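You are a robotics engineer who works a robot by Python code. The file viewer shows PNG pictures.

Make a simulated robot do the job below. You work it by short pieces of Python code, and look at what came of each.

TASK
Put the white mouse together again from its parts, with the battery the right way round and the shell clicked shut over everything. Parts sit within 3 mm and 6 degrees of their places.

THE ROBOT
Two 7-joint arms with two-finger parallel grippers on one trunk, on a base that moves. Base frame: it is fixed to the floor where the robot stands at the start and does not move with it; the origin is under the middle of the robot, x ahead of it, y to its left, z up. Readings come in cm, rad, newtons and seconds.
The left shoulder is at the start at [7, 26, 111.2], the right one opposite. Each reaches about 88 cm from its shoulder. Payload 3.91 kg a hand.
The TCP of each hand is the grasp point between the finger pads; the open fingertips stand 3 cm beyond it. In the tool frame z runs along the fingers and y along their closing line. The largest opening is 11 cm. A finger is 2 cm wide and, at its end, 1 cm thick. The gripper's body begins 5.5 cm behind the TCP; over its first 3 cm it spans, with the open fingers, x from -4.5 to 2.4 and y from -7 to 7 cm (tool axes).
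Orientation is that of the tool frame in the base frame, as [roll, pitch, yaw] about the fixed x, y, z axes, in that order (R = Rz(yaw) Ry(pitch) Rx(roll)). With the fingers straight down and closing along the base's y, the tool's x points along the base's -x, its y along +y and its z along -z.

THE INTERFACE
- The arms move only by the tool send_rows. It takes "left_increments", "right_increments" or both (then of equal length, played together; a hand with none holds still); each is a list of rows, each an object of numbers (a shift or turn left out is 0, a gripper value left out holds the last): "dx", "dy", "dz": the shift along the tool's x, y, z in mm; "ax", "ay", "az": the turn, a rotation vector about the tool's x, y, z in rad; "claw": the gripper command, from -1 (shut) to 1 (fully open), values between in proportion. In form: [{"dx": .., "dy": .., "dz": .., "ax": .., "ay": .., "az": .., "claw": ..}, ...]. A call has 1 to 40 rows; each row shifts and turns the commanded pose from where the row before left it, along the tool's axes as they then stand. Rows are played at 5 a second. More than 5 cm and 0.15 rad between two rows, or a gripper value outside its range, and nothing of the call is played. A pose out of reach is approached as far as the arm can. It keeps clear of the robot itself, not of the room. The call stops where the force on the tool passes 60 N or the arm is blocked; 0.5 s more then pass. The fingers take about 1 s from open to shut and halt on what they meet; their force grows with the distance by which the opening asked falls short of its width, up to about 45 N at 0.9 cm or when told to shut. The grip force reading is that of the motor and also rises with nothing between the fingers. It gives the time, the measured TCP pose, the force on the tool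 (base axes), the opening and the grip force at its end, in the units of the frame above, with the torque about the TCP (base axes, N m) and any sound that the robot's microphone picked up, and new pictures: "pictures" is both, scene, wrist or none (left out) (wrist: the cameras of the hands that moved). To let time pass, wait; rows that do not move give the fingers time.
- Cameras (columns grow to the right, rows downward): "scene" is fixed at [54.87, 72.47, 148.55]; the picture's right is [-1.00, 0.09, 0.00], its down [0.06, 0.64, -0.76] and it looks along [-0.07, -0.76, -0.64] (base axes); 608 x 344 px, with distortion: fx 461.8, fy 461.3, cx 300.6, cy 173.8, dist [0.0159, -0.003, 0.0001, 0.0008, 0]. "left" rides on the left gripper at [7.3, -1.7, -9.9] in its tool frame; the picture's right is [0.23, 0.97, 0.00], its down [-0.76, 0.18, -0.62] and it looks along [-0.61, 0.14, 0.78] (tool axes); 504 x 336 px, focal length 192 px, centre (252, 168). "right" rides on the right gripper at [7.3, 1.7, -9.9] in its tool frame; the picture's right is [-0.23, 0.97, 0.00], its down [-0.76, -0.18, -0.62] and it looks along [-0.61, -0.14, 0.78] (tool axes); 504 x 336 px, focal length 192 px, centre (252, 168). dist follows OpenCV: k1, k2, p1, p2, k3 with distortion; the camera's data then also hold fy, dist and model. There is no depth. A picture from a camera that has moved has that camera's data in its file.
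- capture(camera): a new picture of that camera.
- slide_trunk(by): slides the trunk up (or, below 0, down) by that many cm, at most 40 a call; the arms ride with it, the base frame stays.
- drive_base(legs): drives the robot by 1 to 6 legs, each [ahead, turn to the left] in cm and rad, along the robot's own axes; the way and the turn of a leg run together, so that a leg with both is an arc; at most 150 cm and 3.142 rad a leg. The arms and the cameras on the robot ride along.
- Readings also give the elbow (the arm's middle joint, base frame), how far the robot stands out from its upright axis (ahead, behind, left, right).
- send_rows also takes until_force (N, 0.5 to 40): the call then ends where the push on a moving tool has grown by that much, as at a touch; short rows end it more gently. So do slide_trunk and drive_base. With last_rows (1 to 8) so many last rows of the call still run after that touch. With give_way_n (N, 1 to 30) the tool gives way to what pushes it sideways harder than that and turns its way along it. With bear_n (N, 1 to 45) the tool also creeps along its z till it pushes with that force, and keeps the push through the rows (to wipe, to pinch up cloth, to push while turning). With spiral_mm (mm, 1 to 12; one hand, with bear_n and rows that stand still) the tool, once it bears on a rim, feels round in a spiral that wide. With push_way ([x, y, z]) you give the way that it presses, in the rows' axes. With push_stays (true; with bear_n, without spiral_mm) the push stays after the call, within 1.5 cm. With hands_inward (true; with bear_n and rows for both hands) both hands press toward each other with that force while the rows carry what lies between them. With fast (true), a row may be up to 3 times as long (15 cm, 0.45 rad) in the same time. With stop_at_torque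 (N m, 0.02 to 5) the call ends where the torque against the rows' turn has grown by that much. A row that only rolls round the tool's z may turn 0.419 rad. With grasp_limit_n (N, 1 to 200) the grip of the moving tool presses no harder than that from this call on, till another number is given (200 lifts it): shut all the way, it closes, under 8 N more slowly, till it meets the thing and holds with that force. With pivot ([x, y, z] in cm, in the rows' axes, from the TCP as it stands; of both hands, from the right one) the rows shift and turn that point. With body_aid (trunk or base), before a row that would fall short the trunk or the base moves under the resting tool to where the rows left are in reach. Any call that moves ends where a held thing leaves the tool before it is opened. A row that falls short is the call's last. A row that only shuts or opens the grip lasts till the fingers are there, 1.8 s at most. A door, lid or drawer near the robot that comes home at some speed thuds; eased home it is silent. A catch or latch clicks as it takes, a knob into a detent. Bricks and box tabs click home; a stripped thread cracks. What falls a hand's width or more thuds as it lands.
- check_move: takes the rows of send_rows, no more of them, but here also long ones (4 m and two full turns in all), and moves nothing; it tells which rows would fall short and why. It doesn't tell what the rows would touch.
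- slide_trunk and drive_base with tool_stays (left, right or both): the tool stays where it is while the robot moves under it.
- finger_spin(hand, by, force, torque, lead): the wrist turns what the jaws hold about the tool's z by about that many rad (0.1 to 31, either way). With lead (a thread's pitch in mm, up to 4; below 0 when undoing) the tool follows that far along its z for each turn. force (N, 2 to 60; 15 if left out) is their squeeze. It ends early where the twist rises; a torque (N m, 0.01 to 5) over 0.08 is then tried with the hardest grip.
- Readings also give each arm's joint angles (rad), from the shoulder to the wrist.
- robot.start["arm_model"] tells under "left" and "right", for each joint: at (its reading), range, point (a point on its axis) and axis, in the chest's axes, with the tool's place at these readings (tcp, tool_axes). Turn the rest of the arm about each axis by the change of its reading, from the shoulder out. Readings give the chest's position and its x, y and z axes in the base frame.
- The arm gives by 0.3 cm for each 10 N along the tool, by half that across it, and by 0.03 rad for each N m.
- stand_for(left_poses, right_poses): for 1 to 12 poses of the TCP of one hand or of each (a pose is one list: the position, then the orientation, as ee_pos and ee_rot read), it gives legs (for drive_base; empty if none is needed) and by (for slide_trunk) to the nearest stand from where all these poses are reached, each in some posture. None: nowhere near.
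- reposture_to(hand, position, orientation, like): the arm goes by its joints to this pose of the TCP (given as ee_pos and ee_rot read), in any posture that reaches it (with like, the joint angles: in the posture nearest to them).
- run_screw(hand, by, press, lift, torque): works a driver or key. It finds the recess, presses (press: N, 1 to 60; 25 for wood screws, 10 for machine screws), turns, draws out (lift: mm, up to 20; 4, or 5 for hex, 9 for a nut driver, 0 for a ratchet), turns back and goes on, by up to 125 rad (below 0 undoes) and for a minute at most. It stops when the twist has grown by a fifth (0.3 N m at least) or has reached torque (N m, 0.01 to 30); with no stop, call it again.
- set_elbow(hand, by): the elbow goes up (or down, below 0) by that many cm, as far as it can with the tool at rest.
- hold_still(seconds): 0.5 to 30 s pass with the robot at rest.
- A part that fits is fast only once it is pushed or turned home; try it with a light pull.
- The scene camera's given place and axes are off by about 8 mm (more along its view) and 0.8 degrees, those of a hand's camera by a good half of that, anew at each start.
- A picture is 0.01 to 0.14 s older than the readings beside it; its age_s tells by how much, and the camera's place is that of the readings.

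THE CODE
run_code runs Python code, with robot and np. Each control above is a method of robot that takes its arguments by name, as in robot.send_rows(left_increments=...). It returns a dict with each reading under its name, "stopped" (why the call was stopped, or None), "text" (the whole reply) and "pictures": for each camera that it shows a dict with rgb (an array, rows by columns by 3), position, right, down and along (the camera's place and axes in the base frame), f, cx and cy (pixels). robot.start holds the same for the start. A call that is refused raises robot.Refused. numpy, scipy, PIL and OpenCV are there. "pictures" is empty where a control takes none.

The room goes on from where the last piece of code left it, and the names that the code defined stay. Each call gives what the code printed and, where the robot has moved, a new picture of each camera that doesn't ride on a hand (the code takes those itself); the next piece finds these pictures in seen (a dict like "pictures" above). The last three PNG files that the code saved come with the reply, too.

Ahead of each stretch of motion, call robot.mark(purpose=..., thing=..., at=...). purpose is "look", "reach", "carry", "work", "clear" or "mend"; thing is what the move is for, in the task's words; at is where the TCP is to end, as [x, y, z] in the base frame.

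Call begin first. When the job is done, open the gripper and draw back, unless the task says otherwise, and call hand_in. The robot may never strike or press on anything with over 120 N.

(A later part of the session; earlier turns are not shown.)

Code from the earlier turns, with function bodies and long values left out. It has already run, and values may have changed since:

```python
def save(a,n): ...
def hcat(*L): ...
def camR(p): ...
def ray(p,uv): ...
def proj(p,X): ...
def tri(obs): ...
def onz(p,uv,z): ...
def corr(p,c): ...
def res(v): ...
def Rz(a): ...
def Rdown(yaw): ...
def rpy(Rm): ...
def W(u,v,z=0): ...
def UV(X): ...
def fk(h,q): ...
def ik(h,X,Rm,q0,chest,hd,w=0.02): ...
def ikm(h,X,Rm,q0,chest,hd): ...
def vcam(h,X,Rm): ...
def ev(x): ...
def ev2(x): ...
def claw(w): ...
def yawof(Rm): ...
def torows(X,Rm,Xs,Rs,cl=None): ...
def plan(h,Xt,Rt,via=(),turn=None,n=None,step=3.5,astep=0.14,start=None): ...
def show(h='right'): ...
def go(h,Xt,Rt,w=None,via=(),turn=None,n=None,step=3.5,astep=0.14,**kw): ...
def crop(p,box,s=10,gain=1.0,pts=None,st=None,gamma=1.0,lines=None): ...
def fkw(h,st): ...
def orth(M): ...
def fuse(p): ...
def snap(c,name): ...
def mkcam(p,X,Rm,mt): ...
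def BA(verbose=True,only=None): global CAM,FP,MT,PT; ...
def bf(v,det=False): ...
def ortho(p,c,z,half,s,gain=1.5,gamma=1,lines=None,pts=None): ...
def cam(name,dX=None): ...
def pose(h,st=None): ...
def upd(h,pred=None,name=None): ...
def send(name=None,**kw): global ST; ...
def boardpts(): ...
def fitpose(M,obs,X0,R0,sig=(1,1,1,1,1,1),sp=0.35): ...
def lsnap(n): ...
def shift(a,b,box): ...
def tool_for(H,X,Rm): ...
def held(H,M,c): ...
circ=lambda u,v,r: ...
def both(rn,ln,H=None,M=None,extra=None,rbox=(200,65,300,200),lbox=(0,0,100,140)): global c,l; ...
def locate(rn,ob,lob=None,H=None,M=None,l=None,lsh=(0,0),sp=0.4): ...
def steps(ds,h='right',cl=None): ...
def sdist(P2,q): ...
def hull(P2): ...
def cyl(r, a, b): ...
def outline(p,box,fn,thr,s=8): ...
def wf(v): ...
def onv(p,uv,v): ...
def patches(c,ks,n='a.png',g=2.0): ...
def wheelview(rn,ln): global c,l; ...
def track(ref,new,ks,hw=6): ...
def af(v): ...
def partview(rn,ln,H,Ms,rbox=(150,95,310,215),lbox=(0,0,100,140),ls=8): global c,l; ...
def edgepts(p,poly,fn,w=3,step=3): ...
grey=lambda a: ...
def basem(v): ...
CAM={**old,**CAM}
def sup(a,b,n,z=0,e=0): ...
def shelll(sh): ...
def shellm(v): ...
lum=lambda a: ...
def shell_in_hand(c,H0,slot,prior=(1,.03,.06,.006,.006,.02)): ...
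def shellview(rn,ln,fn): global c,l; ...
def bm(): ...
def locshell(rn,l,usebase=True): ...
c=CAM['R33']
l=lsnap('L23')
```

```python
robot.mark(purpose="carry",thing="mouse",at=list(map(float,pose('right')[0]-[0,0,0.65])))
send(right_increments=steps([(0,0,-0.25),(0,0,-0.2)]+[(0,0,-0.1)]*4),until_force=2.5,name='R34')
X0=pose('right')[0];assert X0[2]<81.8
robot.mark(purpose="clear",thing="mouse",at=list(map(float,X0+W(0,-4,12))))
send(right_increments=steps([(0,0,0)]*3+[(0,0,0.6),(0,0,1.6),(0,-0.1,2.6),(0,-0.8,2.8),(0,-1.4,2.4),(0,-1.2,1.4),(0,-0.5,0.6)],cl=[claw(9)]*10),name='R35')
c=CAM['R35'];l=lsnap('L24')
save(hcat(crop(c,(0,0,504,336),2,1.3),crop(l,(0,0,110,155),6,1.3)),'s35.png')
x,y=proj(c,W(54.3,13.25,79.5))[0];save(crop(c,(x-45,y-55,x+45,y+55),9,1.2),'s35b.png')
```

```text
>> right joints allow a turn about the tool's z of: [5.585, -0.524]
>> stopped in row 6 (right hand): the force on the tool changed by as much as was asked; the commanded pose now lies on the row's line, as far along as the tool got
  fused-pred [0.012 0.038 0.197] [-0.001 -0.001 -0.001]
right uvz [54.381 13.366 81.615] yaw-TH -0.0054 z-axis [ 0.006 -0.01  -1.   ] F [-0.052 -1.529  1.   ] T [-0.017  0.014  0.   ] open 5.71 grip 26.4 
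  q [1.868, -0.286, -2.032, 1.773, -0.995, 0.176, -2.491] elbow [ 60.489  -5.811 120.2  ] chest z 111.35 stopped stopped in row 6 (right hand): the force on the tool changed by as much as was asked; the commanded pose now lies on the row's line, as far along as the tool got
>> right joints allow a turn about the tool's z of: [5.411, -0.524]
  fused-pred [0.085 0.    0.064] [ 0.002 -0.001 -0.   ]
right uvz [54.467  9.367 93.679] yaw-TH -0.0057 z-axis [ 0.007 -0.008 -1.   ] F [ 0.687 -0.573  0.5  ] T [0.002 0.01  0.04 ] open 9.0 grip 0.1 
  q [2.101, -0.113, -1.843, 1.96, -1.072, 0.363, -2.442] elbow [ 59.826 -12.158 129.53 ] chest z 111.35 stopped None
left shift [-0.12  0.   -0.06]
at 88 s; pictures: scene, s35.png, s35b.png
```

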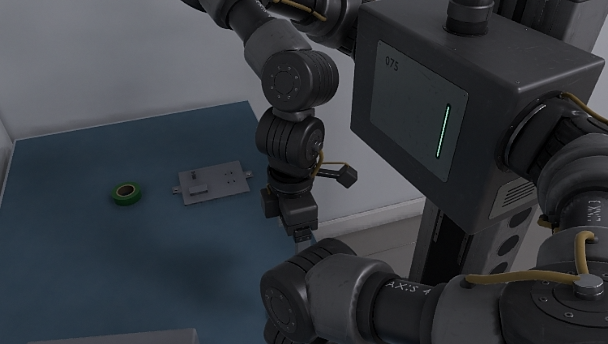

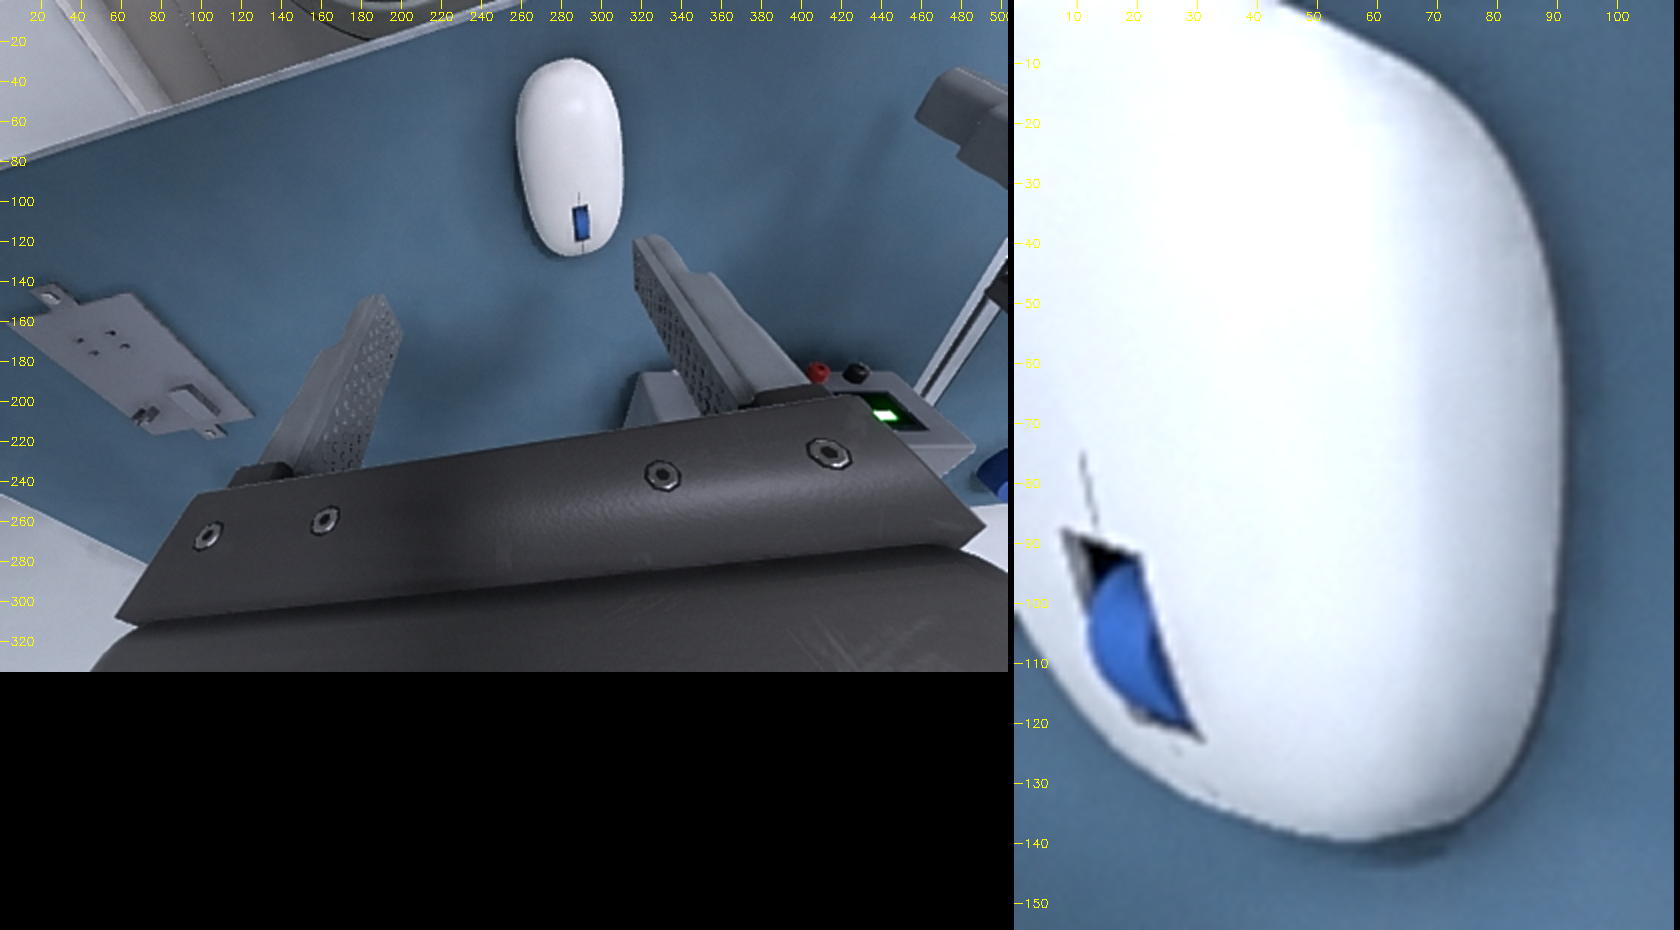

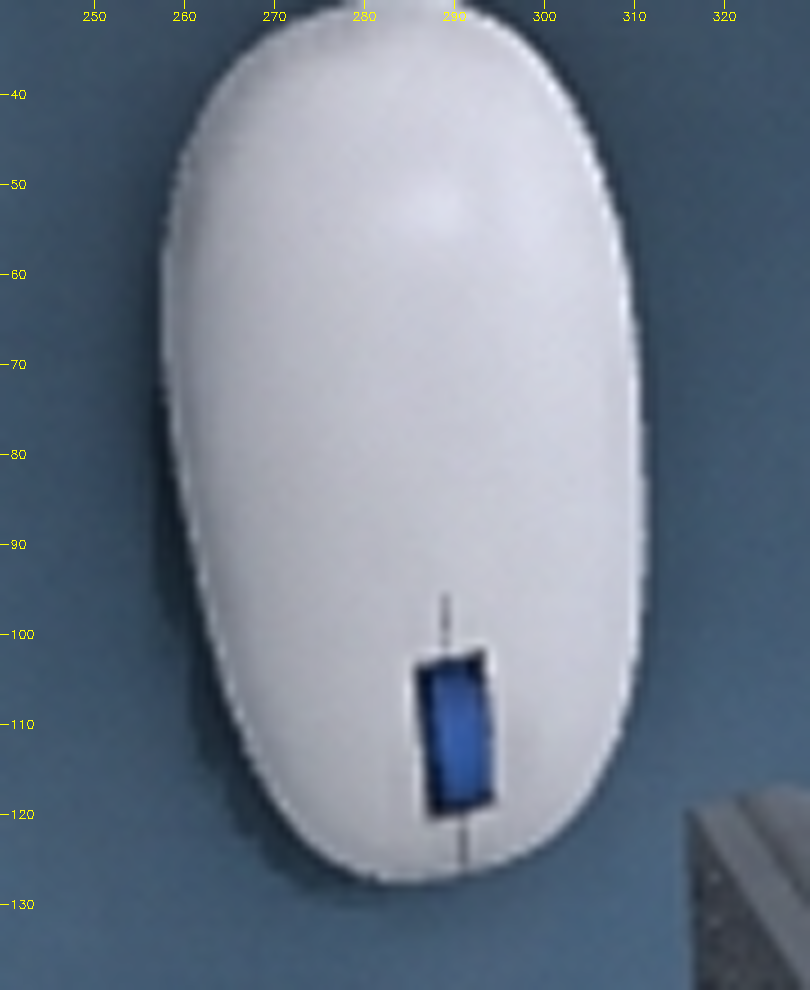

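```python
X0,R0=pose('left');Xt=X0+W(-1,3,8)
robot.mark(purpose="clear",thing="mouse",at=list(map(float,Xt)))
go('left',Xt,R0,w=11)
p=snap('right','R36');print(shift(CAM['R35'],p,(250,22,315,132)))
save(crop(p,(0,0,504,336),2,1.3),'end.png')
```

```text
>> left joints allow a turn about the tool's z of: [5.76, -0.175]
  fused-pred [-0.081 -0.096  0.045] [-0.002 -0.004  0.   ]
left uvz [53.272 34.137 93.697] yaw-TH 0.1077 z-axis [-0.3   -0.112 -0.947] F [-0.218 -0.051 -0.5  ] T [ 0.015 -0.024  0.01 ] open 10.99 grip 0.1 
  q [2.126, 0.682, -2.138, 2.053, -1.236, 0.609, 2.793] elbow [ 43.014  52.426 126.23 ] chest z 111.34 stopped None
[-0.024  0.216  0.998]
at 90 s; pictures: scene, end.png
```

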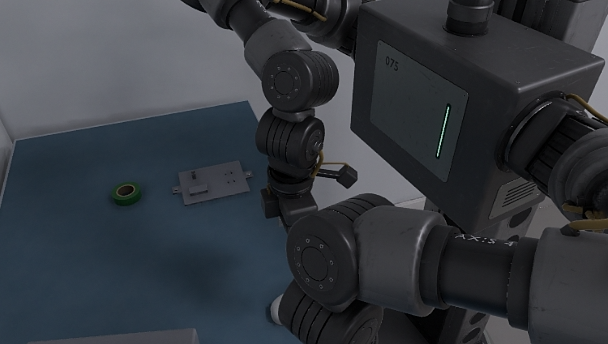

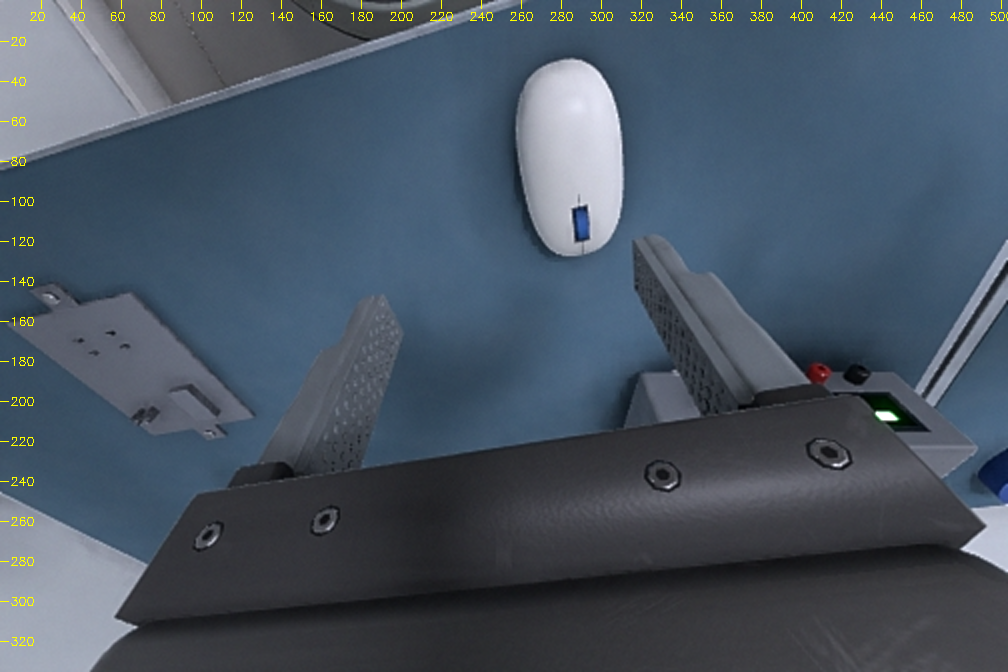

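Request:
hand_in()

```text
Handed in.
```

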